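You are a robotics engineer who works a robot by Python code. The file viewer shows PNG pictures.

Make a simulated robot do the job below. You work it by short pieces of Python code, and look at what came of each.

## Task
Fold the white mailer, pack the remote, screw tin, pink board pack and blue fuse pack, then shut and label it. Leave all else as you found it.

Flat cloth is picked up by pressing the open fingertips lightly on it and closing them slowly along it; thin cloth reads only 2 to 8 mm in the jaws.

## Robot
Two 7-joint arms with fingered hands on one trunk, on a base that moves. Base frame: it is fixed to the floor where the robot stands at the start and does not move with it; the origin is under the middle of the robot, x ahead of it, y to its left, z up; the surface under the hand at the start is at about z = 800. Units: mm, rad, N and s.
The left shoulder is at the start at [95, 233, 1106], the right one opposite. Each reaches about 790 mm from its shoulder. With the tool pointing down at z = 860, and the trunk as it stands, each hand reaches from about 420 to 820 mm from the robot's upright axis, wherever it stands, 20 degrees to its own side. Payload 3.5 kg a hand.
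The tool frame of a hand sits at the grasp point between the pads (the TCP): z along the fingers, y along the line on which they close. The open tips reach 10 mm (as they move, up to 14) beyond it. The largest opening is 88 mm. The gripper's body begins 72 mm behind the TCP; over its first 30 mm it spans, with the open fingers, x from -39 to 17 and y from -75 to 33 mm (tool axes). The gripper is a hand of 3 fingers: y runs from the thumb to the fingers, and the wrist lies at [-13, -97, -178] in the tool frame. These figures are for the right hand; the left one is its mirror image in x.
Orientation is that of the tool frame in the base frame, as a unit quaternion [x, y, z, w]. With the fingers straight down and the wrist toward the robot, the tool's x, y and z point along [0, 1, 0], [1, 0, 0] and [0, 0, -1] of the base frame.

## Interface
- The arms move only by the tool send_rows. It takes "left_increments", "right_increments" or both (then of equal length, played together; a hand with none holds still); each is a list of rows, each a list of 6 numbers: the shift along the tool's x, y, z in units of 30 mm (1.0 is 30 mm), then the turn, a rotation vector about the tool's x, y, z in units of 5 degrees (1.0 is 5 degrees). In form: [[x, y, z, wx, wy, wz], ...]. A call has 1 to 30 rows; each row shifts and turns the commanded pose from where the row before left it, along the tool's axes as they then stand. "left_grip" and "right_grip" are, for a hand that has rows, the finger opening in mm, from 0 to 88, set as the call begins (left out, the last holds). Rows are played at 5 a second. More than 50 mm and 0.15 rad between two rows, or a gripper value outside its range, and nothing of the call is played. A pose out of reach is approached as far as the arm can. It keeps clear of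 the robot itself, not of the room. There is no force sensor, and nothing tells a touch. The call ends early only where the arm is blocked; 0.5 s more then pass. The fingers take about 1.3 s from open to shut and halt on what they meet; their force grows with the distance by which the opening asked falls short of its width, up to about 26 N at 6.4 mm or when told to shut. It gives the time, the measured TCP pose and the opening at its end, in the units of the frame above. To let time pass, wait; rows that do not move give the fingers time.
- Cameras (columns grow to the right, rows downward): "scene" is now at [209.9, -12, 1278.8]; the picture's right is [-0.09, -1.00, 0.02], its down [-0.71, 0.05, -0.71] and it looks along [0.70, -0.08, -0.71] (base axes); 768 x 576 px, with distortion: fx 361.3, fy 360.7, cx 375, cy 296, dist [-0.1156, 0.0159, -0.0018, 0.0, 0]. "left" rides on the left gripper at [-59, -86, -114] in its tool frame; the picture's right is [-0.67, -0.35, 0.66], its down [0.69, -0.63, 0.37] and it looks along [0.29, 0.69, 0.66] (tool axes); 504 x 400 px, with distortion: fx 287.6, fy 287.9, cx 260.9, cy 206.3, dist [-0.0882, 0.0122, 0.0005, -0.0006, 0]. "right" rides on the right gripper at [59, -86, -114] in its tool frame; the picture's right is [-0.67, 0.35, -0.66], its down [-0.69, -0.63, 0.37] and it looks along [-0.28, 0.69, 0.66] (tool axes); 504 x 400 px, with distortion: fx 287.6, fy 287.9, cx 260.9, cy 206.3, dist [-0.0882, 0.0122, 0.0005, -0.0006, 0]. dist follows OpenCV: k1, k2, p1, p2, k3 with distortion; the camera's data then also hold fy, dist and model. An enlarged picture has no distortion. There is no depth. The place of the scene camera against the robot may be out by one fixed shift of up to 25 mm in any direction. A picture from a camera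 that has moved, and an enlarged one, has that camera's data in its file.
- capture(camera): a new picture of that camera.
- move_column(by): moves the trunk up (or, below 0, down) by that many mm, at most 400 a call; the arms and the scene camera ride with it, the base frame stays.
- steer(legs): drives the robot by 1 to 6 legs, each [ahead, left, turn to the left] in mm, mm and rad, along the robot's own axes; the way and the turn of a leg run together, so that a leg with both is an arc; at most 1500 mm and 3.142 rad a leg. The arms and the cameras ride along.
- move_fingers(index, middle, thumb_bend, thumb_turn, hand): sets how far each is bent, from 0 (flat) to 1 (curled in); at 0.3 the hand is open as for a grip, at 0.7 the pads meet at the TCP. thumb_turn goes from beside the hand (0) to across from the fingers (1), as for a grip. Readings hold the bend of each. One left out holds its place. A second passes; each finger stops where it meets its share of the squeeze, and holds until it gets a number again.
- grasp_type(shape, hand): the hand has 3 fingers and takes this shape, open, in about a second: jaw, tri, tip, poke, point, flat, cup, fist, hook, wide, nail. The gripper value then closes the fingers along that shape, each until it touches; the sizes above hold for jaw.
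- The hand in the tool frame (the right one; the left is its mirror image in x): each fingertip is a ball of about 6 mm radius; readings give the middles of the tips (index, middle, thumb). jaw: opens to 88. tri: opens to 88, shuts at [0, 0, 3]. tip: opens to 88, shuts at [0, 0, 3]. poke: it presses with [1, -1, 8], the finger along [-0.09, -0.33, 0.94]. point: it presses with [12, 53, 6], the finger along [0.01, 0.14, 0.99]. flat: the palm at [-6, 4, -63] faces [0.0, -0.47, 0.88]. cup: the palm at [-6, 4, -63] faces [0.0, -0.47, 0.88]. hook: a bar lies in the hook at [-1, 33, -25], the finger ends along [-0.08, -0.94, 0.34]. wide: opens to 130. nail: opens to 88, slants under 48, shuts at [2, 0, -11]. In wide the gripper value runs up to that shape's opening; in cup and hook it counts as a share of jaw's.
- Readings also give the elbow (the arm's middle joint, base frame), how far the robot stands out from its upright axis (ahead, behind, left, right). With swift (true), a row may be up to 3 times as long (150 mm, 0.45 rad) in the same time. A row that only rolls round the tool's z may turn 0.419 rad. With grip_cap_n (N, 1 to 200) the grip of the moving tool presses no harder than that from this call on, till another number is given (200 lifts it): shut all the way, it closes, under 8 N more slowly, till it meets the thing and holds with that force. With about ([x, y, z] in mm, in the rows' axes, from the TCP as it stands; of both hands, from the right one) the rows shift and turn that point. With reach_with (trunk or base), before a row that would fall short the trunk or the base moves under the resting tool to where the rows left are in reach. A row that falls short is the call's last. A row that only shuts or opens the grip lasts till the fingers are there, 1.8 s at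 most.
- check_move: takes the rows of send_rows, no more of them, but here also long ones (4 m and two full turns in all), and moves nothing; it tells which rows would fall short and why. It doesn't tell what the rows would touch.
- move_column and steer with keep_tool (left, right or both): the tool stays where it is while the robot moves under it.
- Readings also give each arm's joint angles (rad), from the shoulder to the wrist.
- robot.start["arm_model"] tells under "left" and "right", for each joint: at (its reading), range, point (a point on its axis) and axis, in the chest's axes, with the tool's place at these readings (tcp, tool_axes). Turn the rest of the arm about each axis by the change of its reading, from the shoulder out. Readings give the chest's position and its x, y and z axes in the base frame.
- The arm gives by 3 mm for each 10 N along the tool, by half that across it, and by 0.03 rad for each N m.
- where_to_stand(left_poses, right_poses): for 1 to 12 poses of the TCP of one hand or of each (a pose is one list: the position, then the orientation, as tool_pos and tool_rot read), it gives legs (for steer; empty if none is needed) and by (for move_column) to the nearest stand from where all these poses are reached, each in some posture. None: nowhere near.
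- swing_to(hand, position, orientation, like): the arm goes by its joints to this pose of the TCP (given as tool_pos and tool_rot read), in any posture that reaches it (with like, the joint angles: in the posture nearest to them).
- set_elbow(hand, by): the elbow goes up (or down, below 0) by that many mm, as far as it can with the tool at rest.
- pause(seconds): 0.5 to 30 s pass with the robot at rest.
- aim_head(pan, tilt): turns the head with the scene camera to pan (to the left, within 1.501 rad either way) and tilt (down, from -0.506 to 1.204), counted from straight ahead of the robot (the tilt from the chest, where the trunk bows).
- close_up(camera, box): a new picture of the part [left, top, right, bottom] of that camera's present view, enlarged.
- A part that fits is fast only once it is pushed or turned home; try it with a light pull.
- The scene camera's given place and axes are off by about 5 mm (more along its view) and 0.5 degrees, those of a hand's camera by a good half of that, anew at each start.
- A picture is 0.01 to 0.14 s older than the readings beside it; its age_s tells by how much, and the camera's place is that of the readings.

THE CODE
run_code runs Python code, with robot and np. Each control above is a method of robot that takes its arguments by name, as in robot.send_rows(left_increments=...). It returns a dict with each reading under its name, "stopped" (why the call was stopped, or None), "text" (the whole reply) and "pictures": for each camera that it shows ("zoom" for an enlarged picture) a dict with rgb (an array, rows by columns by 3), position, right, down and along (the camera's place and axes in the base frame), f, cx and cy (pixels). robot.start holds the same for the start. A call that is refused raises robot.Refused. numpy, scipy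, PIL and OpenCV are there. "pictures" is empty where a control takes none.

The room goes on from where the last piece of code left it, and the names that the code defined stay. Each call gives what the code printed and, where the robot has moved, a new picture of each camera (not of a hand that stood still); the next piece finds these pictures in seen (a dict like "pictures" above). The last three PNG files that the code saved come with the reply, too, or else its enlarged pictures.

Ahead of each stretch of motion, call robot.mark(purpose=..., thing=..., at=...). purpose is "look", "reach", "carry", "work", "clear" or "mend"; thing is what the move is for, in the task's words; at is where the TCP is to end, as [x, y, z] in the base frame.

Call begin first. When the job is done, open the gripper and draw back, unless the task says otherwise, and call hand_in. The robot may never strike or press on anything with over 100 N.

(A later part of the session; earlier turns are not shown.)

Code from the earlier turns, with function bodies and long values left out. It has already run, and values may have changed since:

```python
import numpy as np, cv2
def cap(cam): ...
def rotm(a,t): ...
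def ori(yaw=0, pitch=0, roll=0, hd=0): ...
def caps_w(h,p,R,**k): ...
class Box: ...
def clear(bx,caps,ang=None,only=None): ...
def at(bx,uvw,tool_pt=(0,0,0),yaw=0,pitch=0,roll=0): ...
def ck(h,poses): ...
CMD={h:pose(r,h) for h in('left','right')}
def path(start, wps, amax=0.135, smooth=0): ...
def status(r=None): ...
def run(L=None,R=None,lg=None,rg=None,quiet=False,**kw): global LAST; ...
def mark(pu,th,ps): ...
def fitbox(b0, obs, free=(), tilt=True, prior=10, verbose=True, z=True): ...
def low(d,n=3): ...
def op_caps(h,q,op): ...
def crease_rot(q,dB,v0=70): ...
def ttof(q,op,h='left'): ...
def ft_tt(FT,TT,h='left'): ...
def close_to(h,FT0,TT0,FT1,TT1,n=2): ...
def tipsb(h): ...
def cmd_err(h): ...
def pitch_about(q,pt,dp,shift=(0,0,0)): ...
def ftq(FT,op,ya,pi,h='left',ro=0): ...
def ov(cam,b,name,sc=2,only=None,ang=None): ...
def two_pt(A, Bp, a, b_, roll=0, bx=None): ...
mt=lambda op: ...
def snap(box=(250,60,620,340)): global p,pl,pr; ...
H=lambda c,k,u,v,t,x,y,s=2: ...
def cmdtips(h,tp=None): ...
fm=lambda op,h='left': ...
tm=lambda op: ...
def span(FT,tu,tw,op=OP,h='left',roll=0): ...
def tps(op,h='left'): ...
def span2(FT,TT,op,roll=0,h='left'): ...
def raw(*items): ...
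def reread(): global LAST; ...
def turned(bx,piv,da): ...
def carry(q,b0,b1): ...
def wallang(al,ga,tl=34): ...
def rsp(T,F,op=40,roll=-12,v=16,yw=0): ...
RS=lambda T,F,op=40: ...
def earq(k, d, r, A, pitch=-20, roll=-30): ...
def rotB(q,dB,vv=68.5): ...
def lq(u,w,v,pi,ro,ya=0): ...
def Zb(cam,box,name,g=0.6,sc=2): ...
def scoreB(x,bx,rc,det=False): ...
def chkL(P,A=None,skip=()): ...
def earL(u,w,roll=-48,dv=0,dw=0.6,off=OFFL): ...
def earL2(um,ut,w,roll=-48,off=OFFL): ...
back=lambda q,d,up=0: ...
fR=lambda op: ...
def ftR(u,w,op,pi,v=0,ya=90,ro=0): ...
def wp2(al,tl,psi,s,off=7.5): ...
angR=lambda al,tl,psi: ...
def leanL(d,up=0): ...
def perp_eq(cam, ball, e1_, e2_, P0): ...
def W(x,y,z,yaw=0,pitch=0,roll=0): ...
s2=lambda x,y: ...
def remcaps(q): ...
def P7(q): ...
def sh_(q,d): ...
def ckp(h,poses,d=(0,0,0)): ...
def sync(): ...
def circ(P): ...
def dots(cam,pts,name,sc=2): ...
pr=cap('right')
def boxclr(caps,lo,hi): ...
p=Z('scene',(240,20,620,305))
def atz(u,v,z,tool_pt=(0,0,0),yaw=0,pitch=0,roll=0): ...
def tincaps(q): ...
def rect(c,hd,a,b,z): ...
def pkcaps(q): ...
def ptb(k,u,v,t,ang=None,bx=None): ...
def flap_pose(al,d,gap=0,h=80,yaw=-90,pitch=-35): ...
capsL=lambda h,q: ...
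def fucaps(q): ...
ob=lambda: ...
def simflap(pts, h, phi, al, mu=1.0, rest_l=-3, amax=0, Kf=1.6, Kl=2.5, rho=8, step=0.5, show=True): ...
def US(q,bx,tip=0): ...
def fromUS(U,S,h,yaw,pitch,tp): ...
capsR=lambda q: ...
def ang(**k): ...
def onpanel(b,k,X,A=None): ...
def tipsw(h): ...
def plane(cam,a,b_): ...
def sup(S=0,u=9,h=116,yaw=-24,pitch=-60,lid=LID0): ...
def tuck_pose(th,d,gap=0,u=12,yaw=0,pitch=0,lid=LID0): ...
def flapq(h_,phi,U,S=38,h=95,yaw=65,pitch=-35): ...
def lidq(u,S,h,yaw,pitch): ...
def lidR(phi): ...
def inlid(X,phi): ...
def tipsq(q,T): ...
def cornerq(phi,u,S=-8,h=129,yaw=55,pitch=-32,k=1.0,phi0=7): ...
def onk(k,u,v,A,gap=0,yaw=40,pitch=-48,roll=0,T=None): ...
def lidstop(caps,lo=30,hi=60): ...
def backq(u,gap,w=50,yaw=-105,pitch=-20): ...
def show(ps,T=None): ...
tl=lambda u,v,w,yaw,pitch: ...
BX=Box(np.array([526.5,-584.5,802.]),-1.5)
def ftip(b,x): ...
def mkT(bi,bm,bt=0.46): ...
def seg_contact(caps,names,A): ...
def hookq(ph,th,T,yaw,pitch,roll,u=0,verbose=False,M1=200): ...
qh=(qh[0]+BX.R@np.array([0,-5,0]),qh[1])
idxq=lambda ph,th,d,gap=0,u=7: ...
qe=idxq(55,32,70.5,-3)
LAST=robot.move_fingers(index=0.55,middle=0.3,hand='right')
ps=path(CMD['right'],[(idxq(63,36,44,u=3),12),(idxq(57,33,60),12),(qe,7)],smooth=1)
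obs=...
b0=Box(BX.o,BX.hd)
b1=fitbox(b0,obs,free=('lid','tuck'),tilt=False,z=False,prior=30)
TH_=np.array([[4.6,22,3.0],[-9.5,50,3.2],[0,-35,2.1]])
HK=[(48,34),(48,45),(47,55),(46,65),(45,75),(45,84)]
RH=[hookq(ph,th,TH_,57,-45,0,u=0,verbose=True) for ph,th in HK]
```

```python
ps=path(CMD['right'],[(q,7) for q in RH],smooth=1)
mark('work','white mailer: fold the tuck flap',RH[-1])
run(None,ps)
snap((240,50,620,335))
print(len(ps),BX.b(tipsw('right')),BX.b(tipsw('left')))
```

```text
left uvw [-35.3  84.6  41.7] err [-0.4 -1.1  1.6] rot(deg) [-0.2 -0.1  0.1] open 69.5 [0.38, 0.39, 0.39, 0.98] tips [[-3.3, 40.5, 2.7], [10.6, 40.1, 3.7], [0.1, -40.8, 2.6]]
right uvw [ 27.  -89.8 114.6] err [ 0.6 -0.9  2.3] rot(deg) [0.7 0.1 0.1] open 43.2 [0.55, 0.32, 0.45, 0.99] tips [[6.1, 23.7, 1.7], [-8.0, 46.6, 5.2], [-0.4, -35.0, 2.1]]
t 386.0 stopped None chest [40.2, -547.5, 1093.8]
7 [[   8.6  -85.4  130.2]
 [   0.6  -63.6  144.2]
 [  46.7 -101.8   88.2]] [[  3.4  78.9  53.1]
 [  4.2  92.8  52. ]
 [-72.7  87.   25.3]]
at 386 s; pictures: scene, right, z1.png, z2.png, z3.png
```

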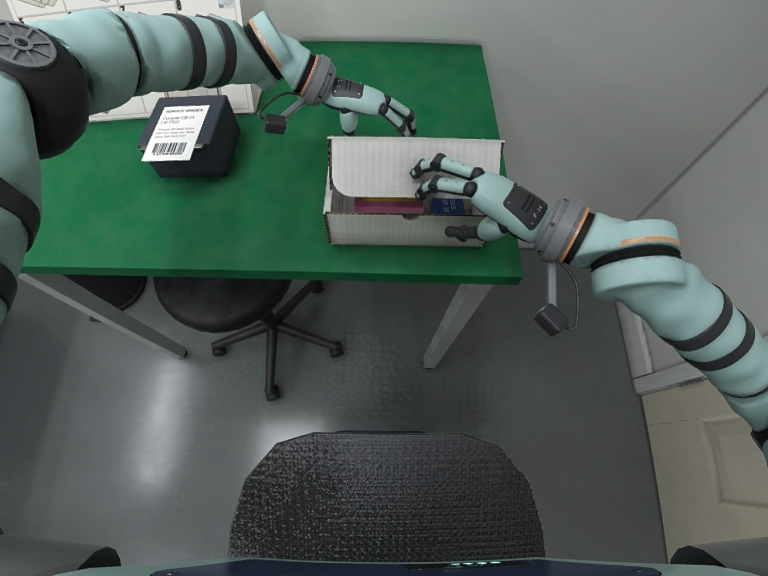

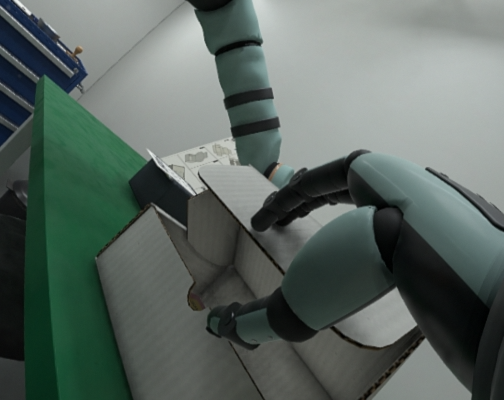

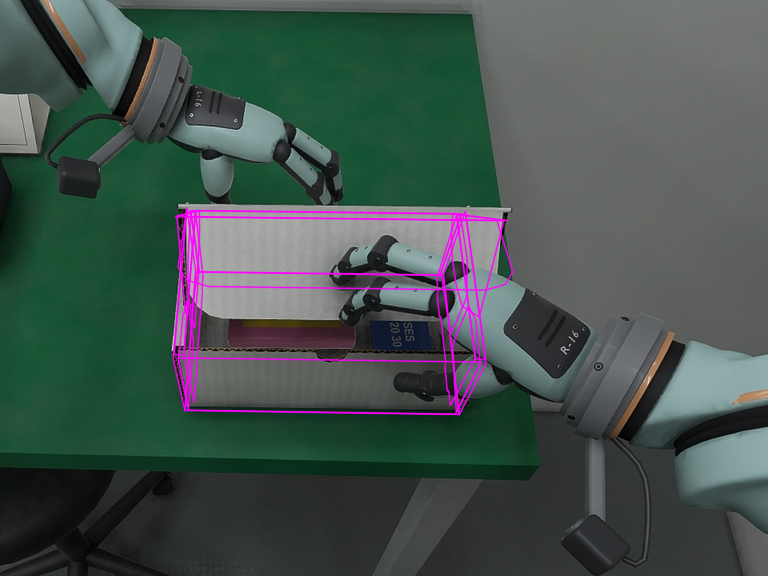

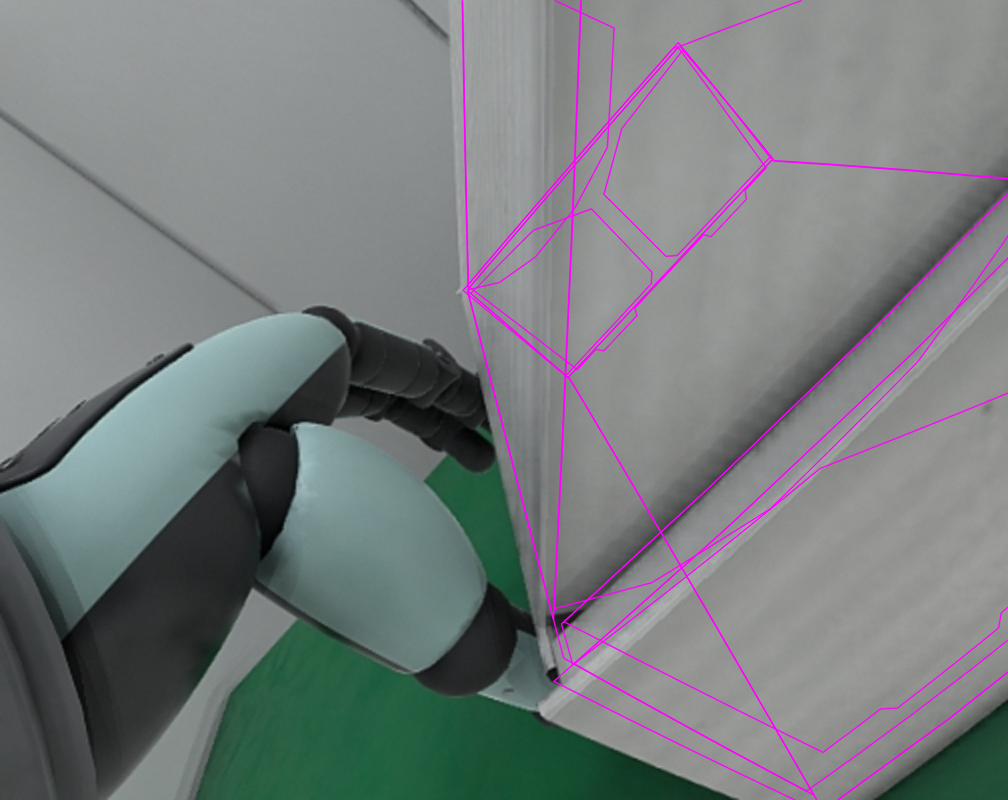

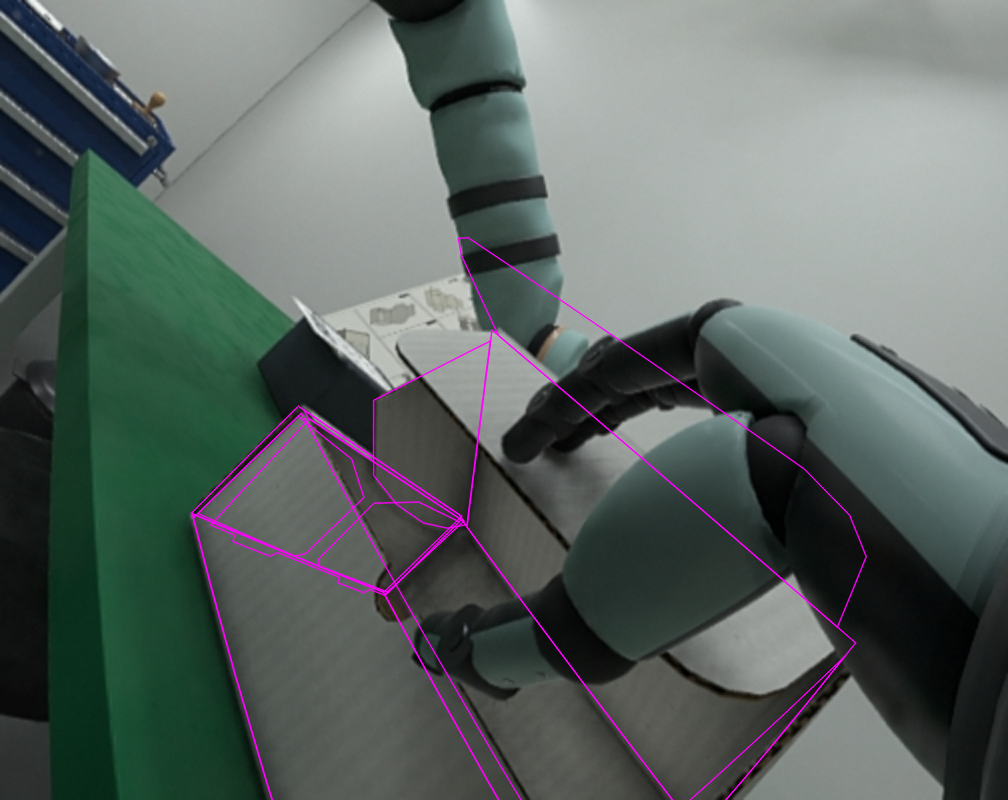

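```python
z=Zb('scene',(300,110,540,270),'z1.png',20,2)
pr2=Zb('right',(80,140,300,320),'z2.png',20,2)
```

```text
at 386 s; pictures: z1.png, z2.png
```

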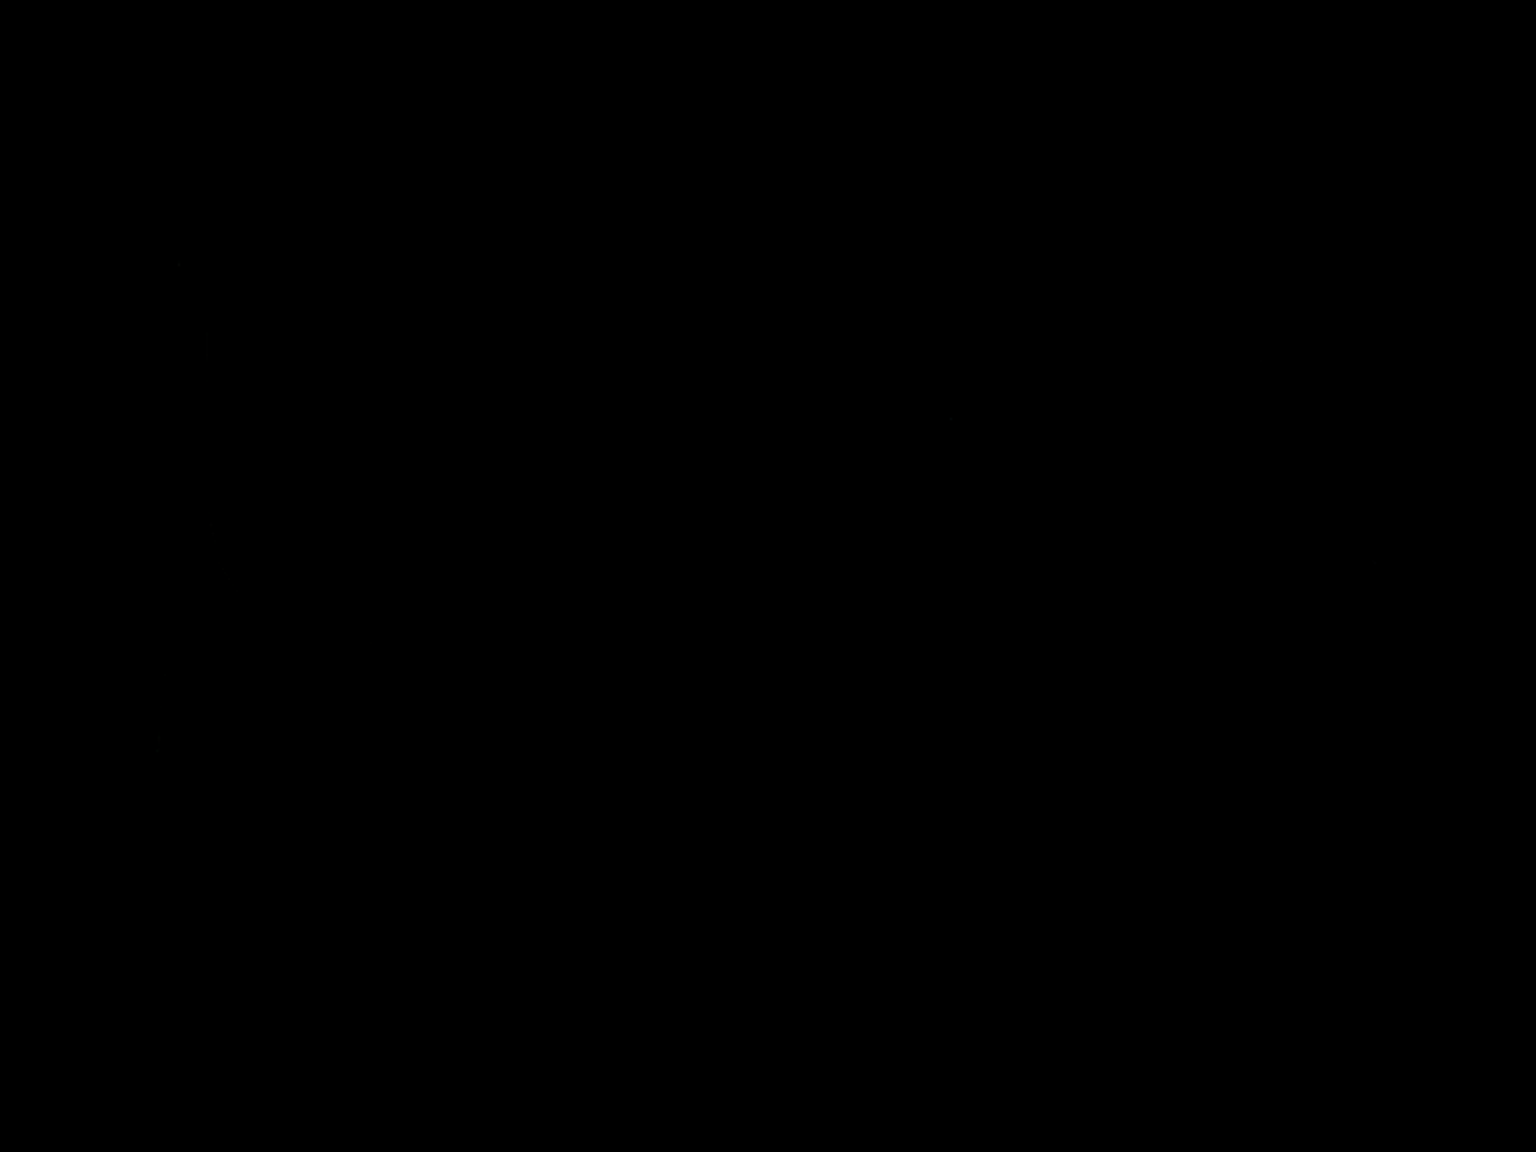

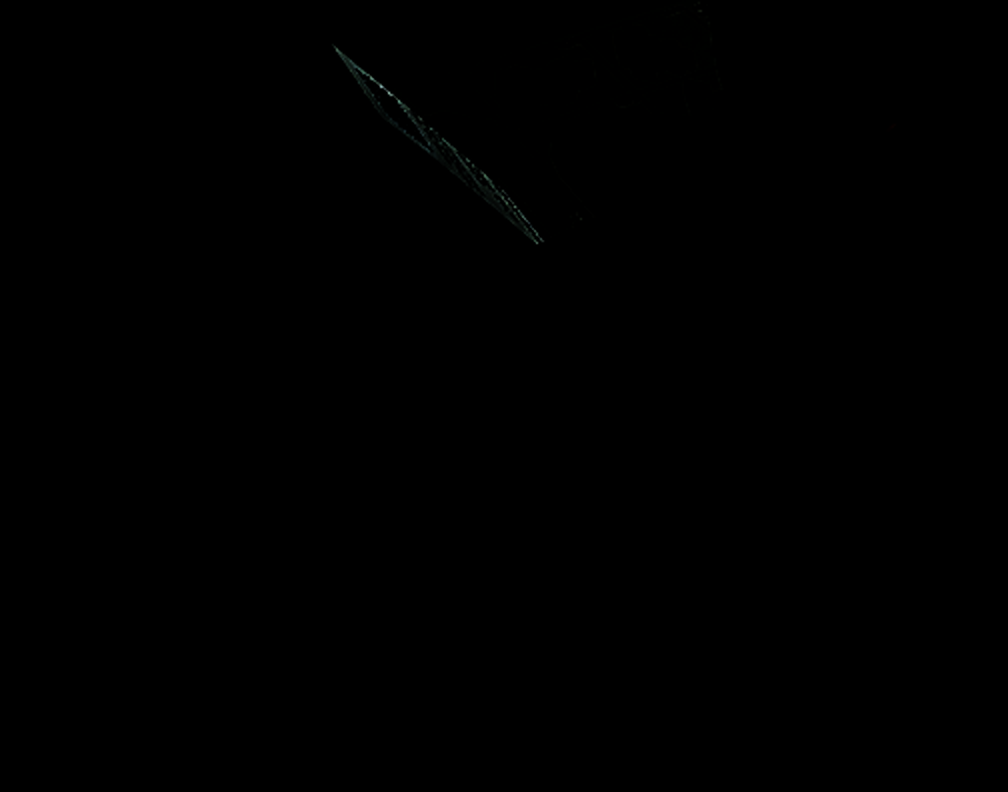

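```python
z=Zb('scene',(300,110,540,270),'z1.png',0.8,1.5)
pr2=Zb('right',(80,140,300,320),'z2.png',0.7,2)
```

```text
at 386 s; pictures: z1.png, z2.png
```

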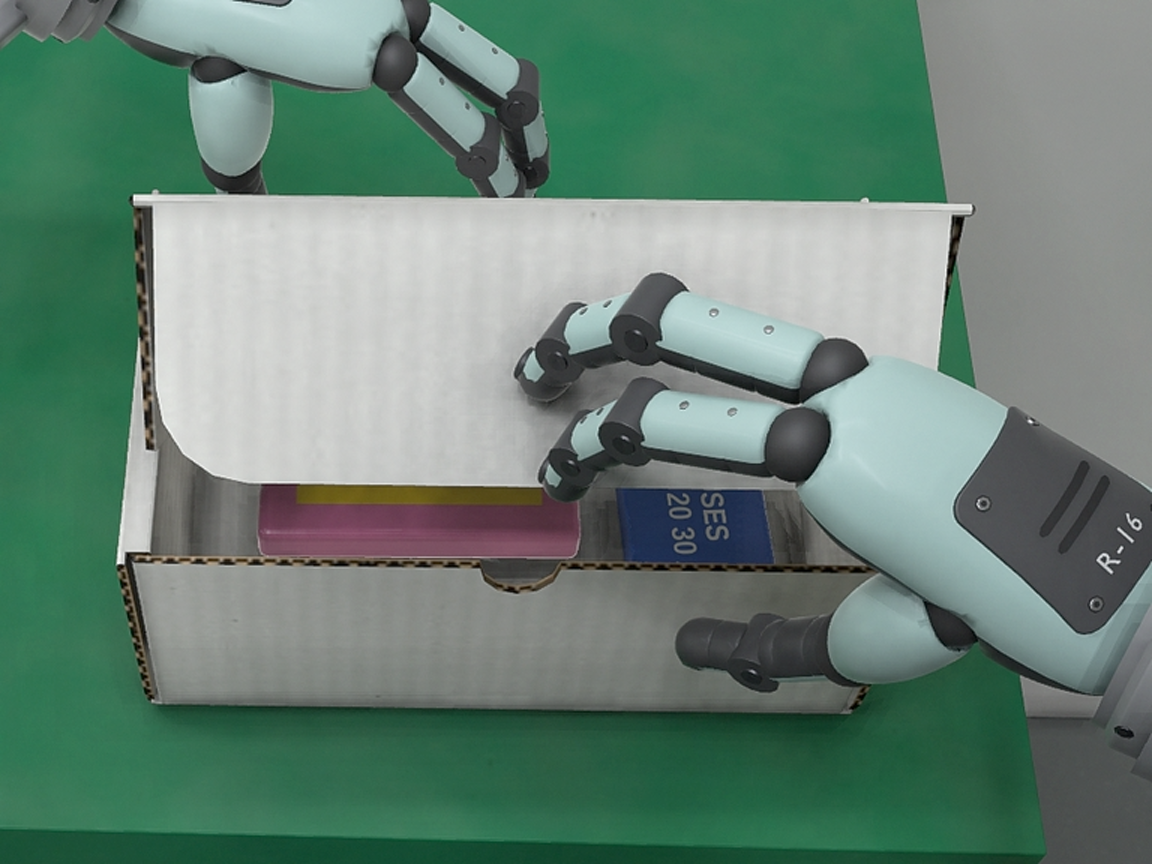

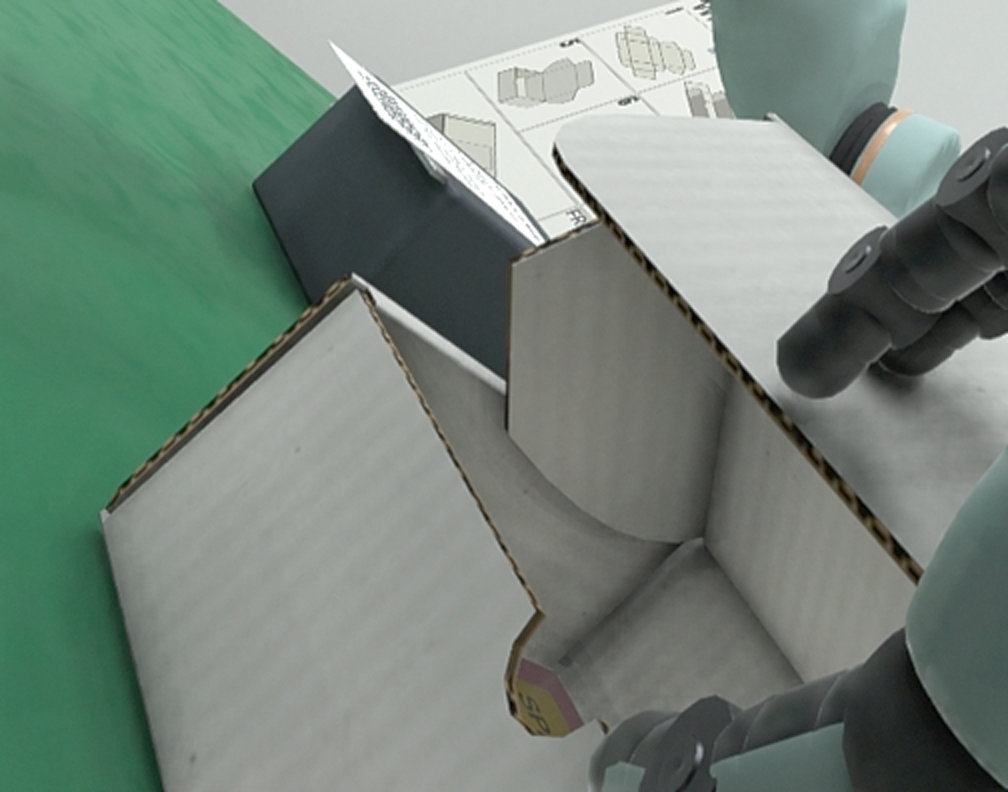

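```python
obs=[H(pr2,'lid',-98,272,1.5,770,117),H(pr2,'F',-105,-138,1.5,362,283),H(pr2,'oL',-108,-70.5,0,102,515),H(pr2,'tuck',-74,336,1.5,560,163),H(pr,'tuck',74,336,1.5,692,677),H(pr,'lid',98,272,1.5,850,668),H(pr2,'dL',-158,245,1.5,514,261),
     H(z,'F',-105,-138,1.5,130,557,1.5),H(z,'oL',-108,-70.5,0,150,704,1.5),H(z,'oR',108,-70.5,0,855,715,1.5),H(z,'tuck',-74,336,1.5,243,481,1.5),H(z,'lid',-98,272,1.5,135,202,1.5),H(z,'lid',98,272,1.5,971,211,1.5),H(z,'B',-105,138,1.5,156,194,1.5),H(z,'B',105,138,1.5,865,202,1.5)]
b0=Box(BX.o,BX.hd); b0.ang=ang(lid=46,tuck=80)
b1=fitbox(b0,obs,free=('lid','tuck'),tilt=False,z=False,prior=30)
print(onpanel(b1,'tuck',tipsw('right'))-[0,272,0]); print(b1.b(tipsw('left')))
b2=fitbox(b0,obs[:7],free=('lid','tuck'),tilt=False,z=False,prior=30)
print(onpanel(b2,'tuck',tipsw('right'))-[0,272,0]); print(b2.b(tipsw('left')))
b3=fitbox(b0,obs,free=('lid','tuck'),tilt=True,z=True,prior=30)
```

```text
o [ 530.4 -586.1  802. ] rel [1.5 4.  0. ] hd -0.8 tilt [0. 0. 0.] {'oL': 90.0, 'tL': 90.0, 'iL': 90.0, 'F': 91.0, 'B': 91.0, 'eBR': 87.4, 'eFR': 87.0, 'lid': 46.8, 'dR': 90.0, 'oR': 90.0, 'eFL': 90.0, 'eBL': 90.0, 'tR': 90.0, 'iR': 90.0, 'dL': 90.0, 'tuck': 79.0}
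res [1.7 4.2 2.7 1.  8.  8.3 2.8 5.6 1.5 1.8 2.6 1.6 0.8 4.8 6.6]
[[  6.   64.8 -10.3]
 [ -1.8  38.9  -8.4]
 [ 43.8 103.5  13.3]]
[[  2.8  75.   53.1]
 [  3.8  88.8  52. ]
 [-73.2  83.9  25.3]]
o [ 537.3 -581.9  802. ] rel [-2.9 10.8  0. ] hd 4.8 tilt [0. 0. 0.] {'oL': 90.0, 'tL': 90.0, 'iL': 90.0, 'F': 91.0, 'B': 91.0, 'eBR': 87.4, 'eFR': 87.0, 'lid': 47.7, 'dR': 90.0, 'oR': 90.0, 'eFL': 90.0, 'eBL': 90.0, 'tR': 90.0, 'iR': 90.0, 'dL': 90.0, 'tuck': 76.1}
res [3.  4.5 0.8 1.5 1.3 5.1 2.6]
[[  0.9  69.2 -12.8]
 [ -4.7  42.7 -11.4]
 [ 36.9 110.   10. ]]
[[ 13.7  67.1  53.1]
 [ 16.   80.8  52. ]
 [-61.   83.4  25.3]]
o [ 531.1 -584.6  802.8] rel [-0.1  4.6  0.8] hd -0.2 tilt [ 0.4  0.8 -0. ] {'oL': 90.0, 'tL': 90.0, 'iL': 90.0, 'F': 91.0, 'B': 91.0, 'eBR': 87.4, 'eFR': 87.0, 'lid': 47.0, 'dR': 90.0, 'oR': 90.0, 'eFL': 90.0, 'eBL': 90.0, 'tR': 90.0, 'iR': 90.0, 'dL': 90.0, 'tuck': 79.6}
res [1.2 2.5 4.4 1.1 7.1 6.9 2.5 5.2 0.7 3.6 2.8 1.7 0.6 2.4 8.3]
at 386 s; pictures: none, as the robot has not moved
```

```python
BX=Box(np.array([529.7,-585.5,802.]),-1.0); BX.ang=dict(b1.ang); BX.ang['lid']=47; BX.ang['tuck']=79.5
midq=lambda ph,th,d,u=0: at(BX,ptb('tuck',u,272+d,-6.3,ang(lid=ph,tuck=th)),TH_[1],57,-45,0)
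q0=midq(47,79.5,39.5,-1); off=BX.b(CMD['right'][0])-BX.b(q0[0]); print('offset now',off)
def midc(ph,th,d,k=1.0,u=0):
    q=midq(ph,th,d,u); n=ptb('tuck',0,300,1,ang(lid=ph,tuck=th))-ptb('tuck',0,300,0,ang(lid=ph,tuck=th))
    return (q[0]+BX.R@(n*k*3.0),q[1])
print(BX.b(midc(47,79.5,39.5)[0])-BX.b(CMD['right'][0]))
PU2=[(48,90,38.3,1.2),(50,100,37,1.5),(53,106,36,1.7),(56,108,35.5,1.7)]
R2=[midc(*x) for x in PU2]
for q,x in zip(R2,PU2):
    A=ang(lid=x[0],tuck=x[1]); c=caps_w('right',*q,tips=TH_)
    print(x,np.round(BX.b(q[0]),1),'tip',np.round(ptb('tuck',0,336,0,A)[1:],1),low(clear(BX,[k for k in c if k[0]!='midtip'],A),3))
print(ck('right',R2))
```

```text
offset now [-0.7  2.9  4.1]
[ 1.7 -1.1 -6.5]
(48, 90, 38.3, 1.2) [ 26.4 -89.1  98.2] tip [-75.4 110.1] [('tuck', 1.5, 'idxtip'), ('F', 25.0, 'thumbtip'), ('lid', 28.9, 'mid')]
(50, 100, 37, 1.5) [ 26.4 -84.6  90. ] tip [-67.7  98.6] [('tuck', 0.3, 'mid'), ('F', 20.4, 'thumbtip'), ('lid', 24.5, 'mid')]
(53, 106, 36, 1.7) [ 26.4 -82.9  82.3] tip [-62.9  88.6] [('tuck', -0.9, 'mid'), ('F', 18.5, 'thumbtip'), ('lid', 19.7, 'mid')]
(56, 108, 35.5, 1.7) [ 26.4 -83.8  75.8] tip [-61.6  81. ] [('tuck', -1.3, 'mid'), ('F', 14.7, 'idxtip'), ('lid', 17.1, 'mid')]
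every row is in reach
at 386 s; pictures: scene
```

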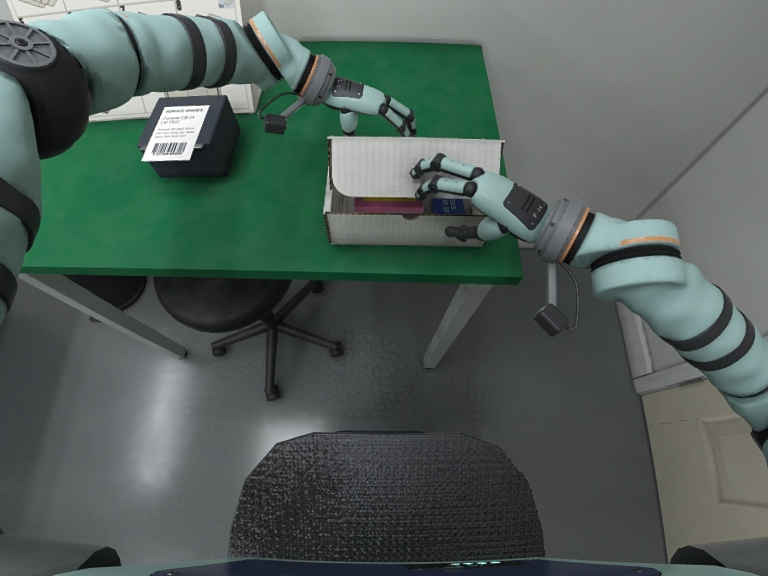

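```python
mo=lambda ph,th,d,dv,dw,u=0:(midq(ph,th,d,u)[0]+BX.R@np.array([0,dv,dw]),midq(ph,th,d,u)[1])
R2=[mo(48.5,90,38.3,3.4,2.6),mo(50.5,100,37,4.0,1.8),mo(53.5,106,36,4.5,1.2),mo(56.5,108,35.5,4.5,1.0)]
ps=path(CMD['right'],[(q,7) for q in R2],smooth=1)
mark('work','white mailer: fold the tuck flap in',R2[-1])
run(None,ps)
z=Zb('scene',(300,110,540,290),'z1.png',0.8,1.5)
pr=cap('right'); pr2=Zb('right',(80,140,300,320),'z2.png',0.7,2); raw(pr,'z3.png')
print(len(ps),BX.b(tipsw('right')),BX.b(tipsw('left')))
```

```text
left uvw [-36.   83.2  42. ] err [-0.8  0.4  1.9] rot(deg) [-0.1  0.1  0.5] open 68.6 [0.4, 0.39, 0.39, 0.98] tips [[-2.0, 40.0, 3.2], [10.6, 40.1, 3.7], [0.1, -40.8, 2.6]]
right uvw [ 27.2 -88.9  80.1] err [ 0.8 -4.3  3.1] rot(deg) [0.6 0.2 0.6] open 47.6 [0.5, 0.33, 0.45, 0.99] tips [[5.9, 27.1, 3.8], [-10.7, 47.2, 3.4], [1.0, -34.9, 2.5]]
t 387.8 stopped None chest [39.9, -547.5, 1093.9]
Traceback (most recent call last):
  File "code414", line 7, in <module>
    pr=cap('right'); pr2=Zb('right',(80,140,300,320),'z2.png',0.7,2); raw(pr,'z3.png')
                                                                      ~~~^^^^^^^^^^^^^
  File "code200", line 3, in raw
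    for i,(c,sc) in enumerate(items): Image.fromarray(cv2.resize(c['rgb'],None,fx=sc,fy=sc,interpolation=cv2.INTER_CUBIC)).save('z%d.png'%(i+1))
          ^^^^^^
ValueError: too many values to unpack (expected 2)
at 389 s; pictures: scene, right, z1.png, z2.png
```

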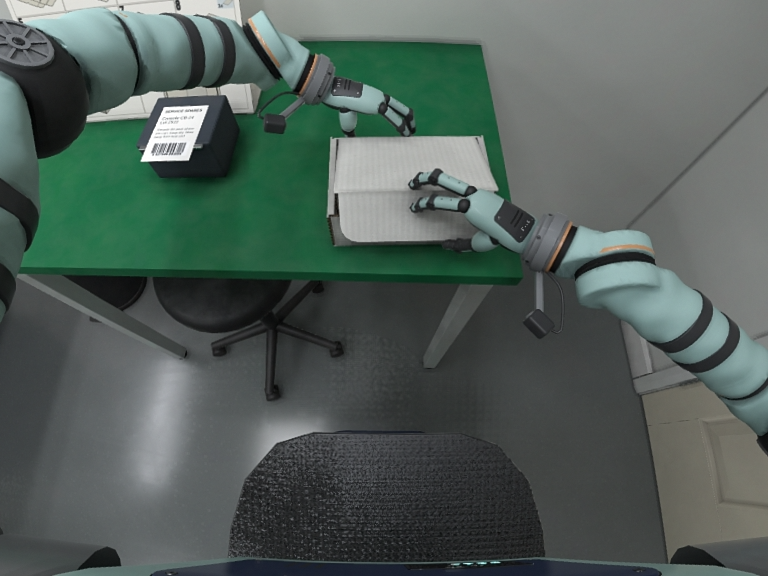

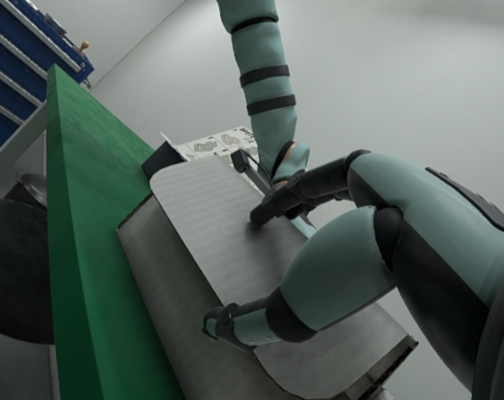

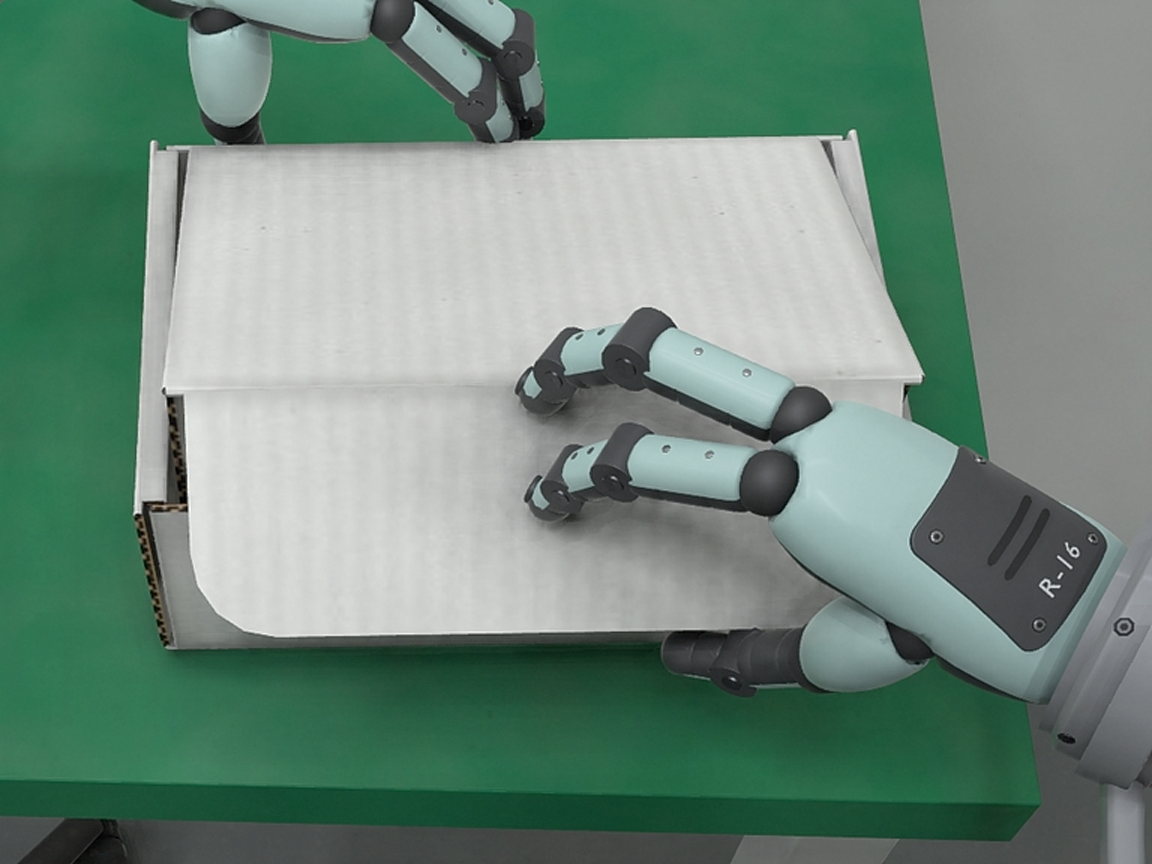

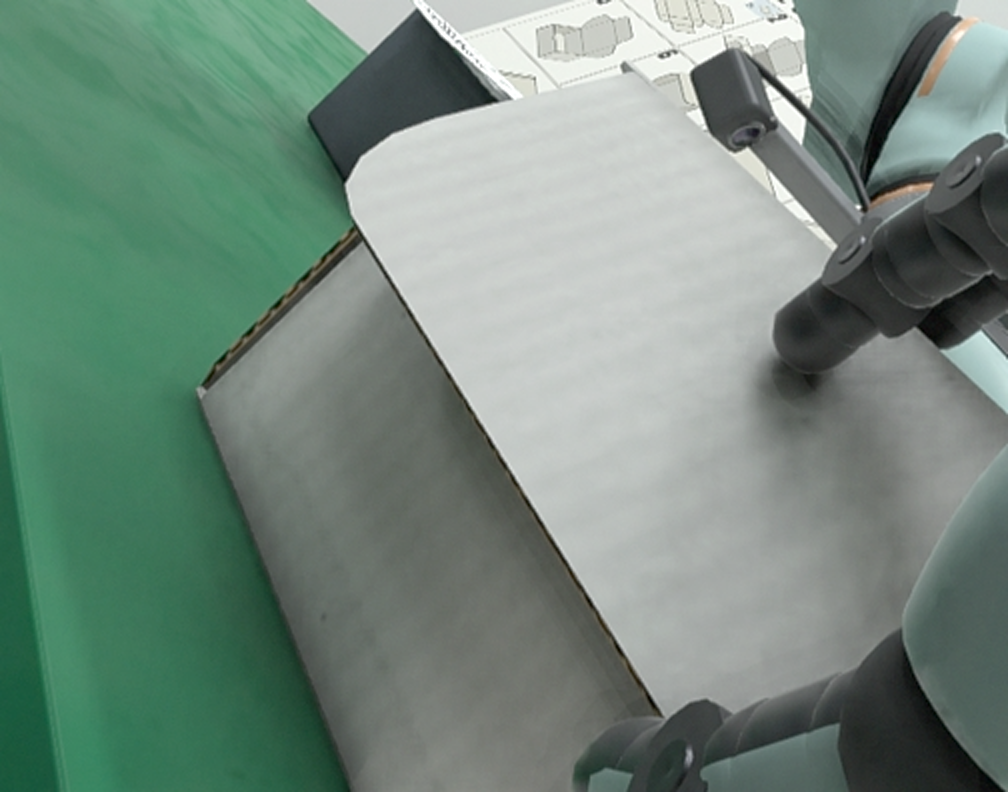

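```python
obs=[H(pr2,'lid',-98,272,1.5,625,66),H(pr2,'oL',-108,-70.5,0,198,393),H(pr2,'tuck',-74,336,1.5,353,218),H(pr,'tuck',74,336,1.5,283,386,1),H(pr,'lid',98,272,1.5,417,343,1),
     H(z,'F',-105,-138,1.5,146,506,1.5),H(z,'oL',-108,-70.5,0,166,648,1.5),H(z,'tuck',-74,336,1.5,272,636,1.5),H(z,'lid',-98,272,1.5,165,389,1.5),H(z,'lid',98,272,1.5,921,380,1.5),H(z,'B',-105,138,1.5,158,146,1.5),H(z,'B',105,138,1.5,848,134,1.5)]
b0=Box(BX.o,BX.hd); b0.ang=ang(lid=72,tuck=57)
b1=fitbox(b0,obs,free=('lid','tuck'),tilt=False,z=False,prior=30)
print(onpanel(b1,'tuck',tipsw('right'))-[0,272,0]); print(b1.b(tipsw('left')))
for k in ['FLAT','FT','FT_R','FTc','FTw','FT0','FT1']: print(k,np.round(np.array(globals()[k]),1).tolist() if not callable(globals()[k]) else 'fn')
zz=Zb('scene',(395,160,455,225),'z1.png',0.7,1)
zz=Zb('right',(235,165,315,235),'z2.png',0.6,1.5)
```

```text
o [ 538.1 -587.8  802. ] rel [2.2 8.4 0. ] hd 1.4 tilt [0. 0. 0.] {'oL': 90.0, 'tL': 90.0, 'iL': 90.0, 'F': 91.0, 'B': 91.0, 'eBR': 87.4, 'eFR': 87.0, 'lid': 73.0, 'dR': 90.0, 'oR': 90.0, 'eFL': 90.0, 'eBL': 90.0, 'tR': 90.0, 'iR': 90.0, 'dL': 90.0, 'tuck': 66.8}
res [5.5 5.6 2.7 6.5 4.6 4.6 1.2 0.9 3.5 0.8 3.3 4.7]
[[ -0.4  27.  -16.2]
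 [ -2.3   2.1  -8.9]
 [ 39.1  73.9  -5.3]]
[[  3.2  70.2  52.6]
 [  4.8  82.7  52.2]
 [-72.3  80.3  25.6]]
FLAT [[10.4, 80.1, -20.1], [-8.6, 88.9, -16.0], [2.0, -64.4, -5.3]]
FT [2.2, 39.8, 4.0]
FT_R [[9.8, 80.9, -20.6], [-9.2, 89.0, -15.8], [2.3, -66.2, -5.8]]
FTc [-58.2, -11.0, 99.0]
FTw [481.5, -499.9, 896.4]
FT0 [-87.1, -5.9, 94.1]
FT1 [-87.5, -3.0, 92.0]
at 389 s; pictures: z1.png, z2.png
```

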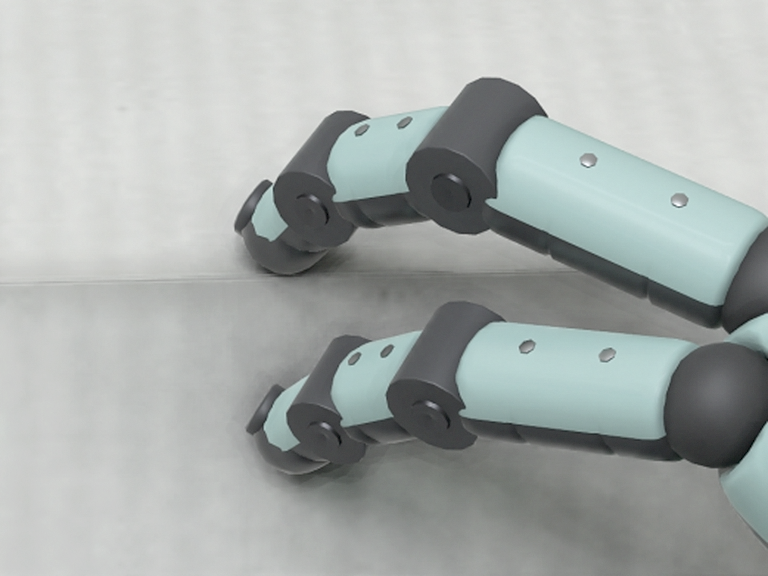

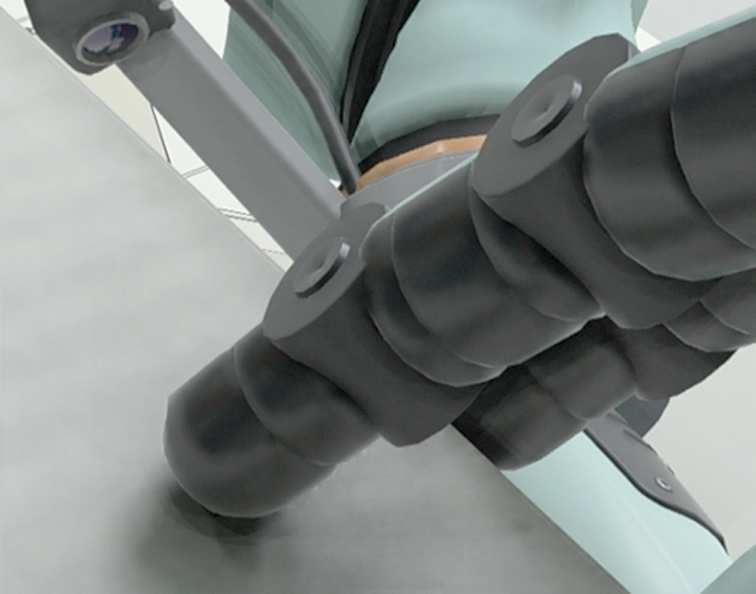

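```python
BX=Box(np.array([533.0,-587.0,802.]),1.0); BX.ang=dict(b1.ang); BX.ang['tuck']=60
def oriR(rho,yaw=57,pitch=-45): return rotm(BX.R[:,0],np.radians(rho))@ori(yaw,pitch,0,BX.hd)
def tq(ph,th,d,tp,rho=0,gap=0,u=0):
    R_=oriR(rho); return (BX.w(ptb('tuck',u,272+d,-6.3-gap,ang(lid=ph,tuck=th)))-R_@tp,R_)
print(ptb('tuck',0,336,0,ang(lid=40,tuck=90)), BX.R.T@oriR(40), BX.R.T@oriR(0))
Tn=np.array(LAST['right_fingertips'])
WA=[tq(70,56,32,Tn[0],u=6),tq(63,50,42,Tn[0],u=7),tq(56,48,52,Tn[0],u=8)]
print([np.round(BX.b(q[0]),1).tolist() for q in [CMD['right']]+WA])
```

```text
[  0.  -68.4 129.8] [[-0.5 -0.6 -0.6]
 [-0.6 -0.2  0.7]
 [-0.5  0.8 -0.3]] [[-0.5 -0.6 -0.6]
 [-0.8  0.4  0.4]
 [ 0.   0.7 -0.7]]
[[21.8, -88.7, 77.0], [27.5, -95.1, 83.6], [28.5, -100.1, 101.8], [29.5, -102.8, 120.1]]
at 389 s; pictures: none, as the robot has not moved
```

```python
ps=path(CMD['right'],[(WA[0],9),(WA[1],14),(WA[2],12)],smooth=1)
mark('mend','white mailer: catch the edge of the tuck flap again',WA[-1])
run(None,ps,quiet=True)
LAST=robot.move_fingers(index=0.55,middle=0.3,thumb_bend=0.35,thumb_turn=0.1,hand='right'); status()
z=Zb('scene',(300,110,540,290),'z1.png',0.8,1.5)
pr=cap('right'); pr2=Zb('right',(80,140,300,320),'z2.png',0.7,2); ov(pr,BX,'z3.png')
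print(len(ps),BX.b(tipsw('right')),BX.b(tipsw('left')))
```

```text
left uvw [-33.   79.2  39.6] err [ 0.8 -1.5 -0.5] rot(deg) [0.1 0.2 0.1] open 68.8 [0.39, 0.39, 0.39, 0.98] tips [[-5.3, 40.4, 2.9], [10.6, 40.1, 3.7], [0.1, -40.8, 2.6]]
right uvw [  29.4 -103.   120.4] err [-0.1 -0.3  0.3] rot(deg) [-0.1  0.2  0.1] open 60.4 [0.59, 0.3, 0.35, 0.68] tips [[3.3, 17.2, 2.8], [-9.5, 50.1, 3.5], [41.0, -45.4, -6.4]]
t 391.6 stopped None chest [39.5, -546.5, 1094.6]
5 [[  15.8  -98.1  130.6]
 [   2.8  -74.4  153.4]
 [  37.9 -157.4   92.9]] [[  5.2  69.8  50.6]
 [  6.9  85.6  49.7]
 [-70.3  83.3  23.3]]
at 392 s; pictures: scene, right, z1.png, z2.png, z3.png
```

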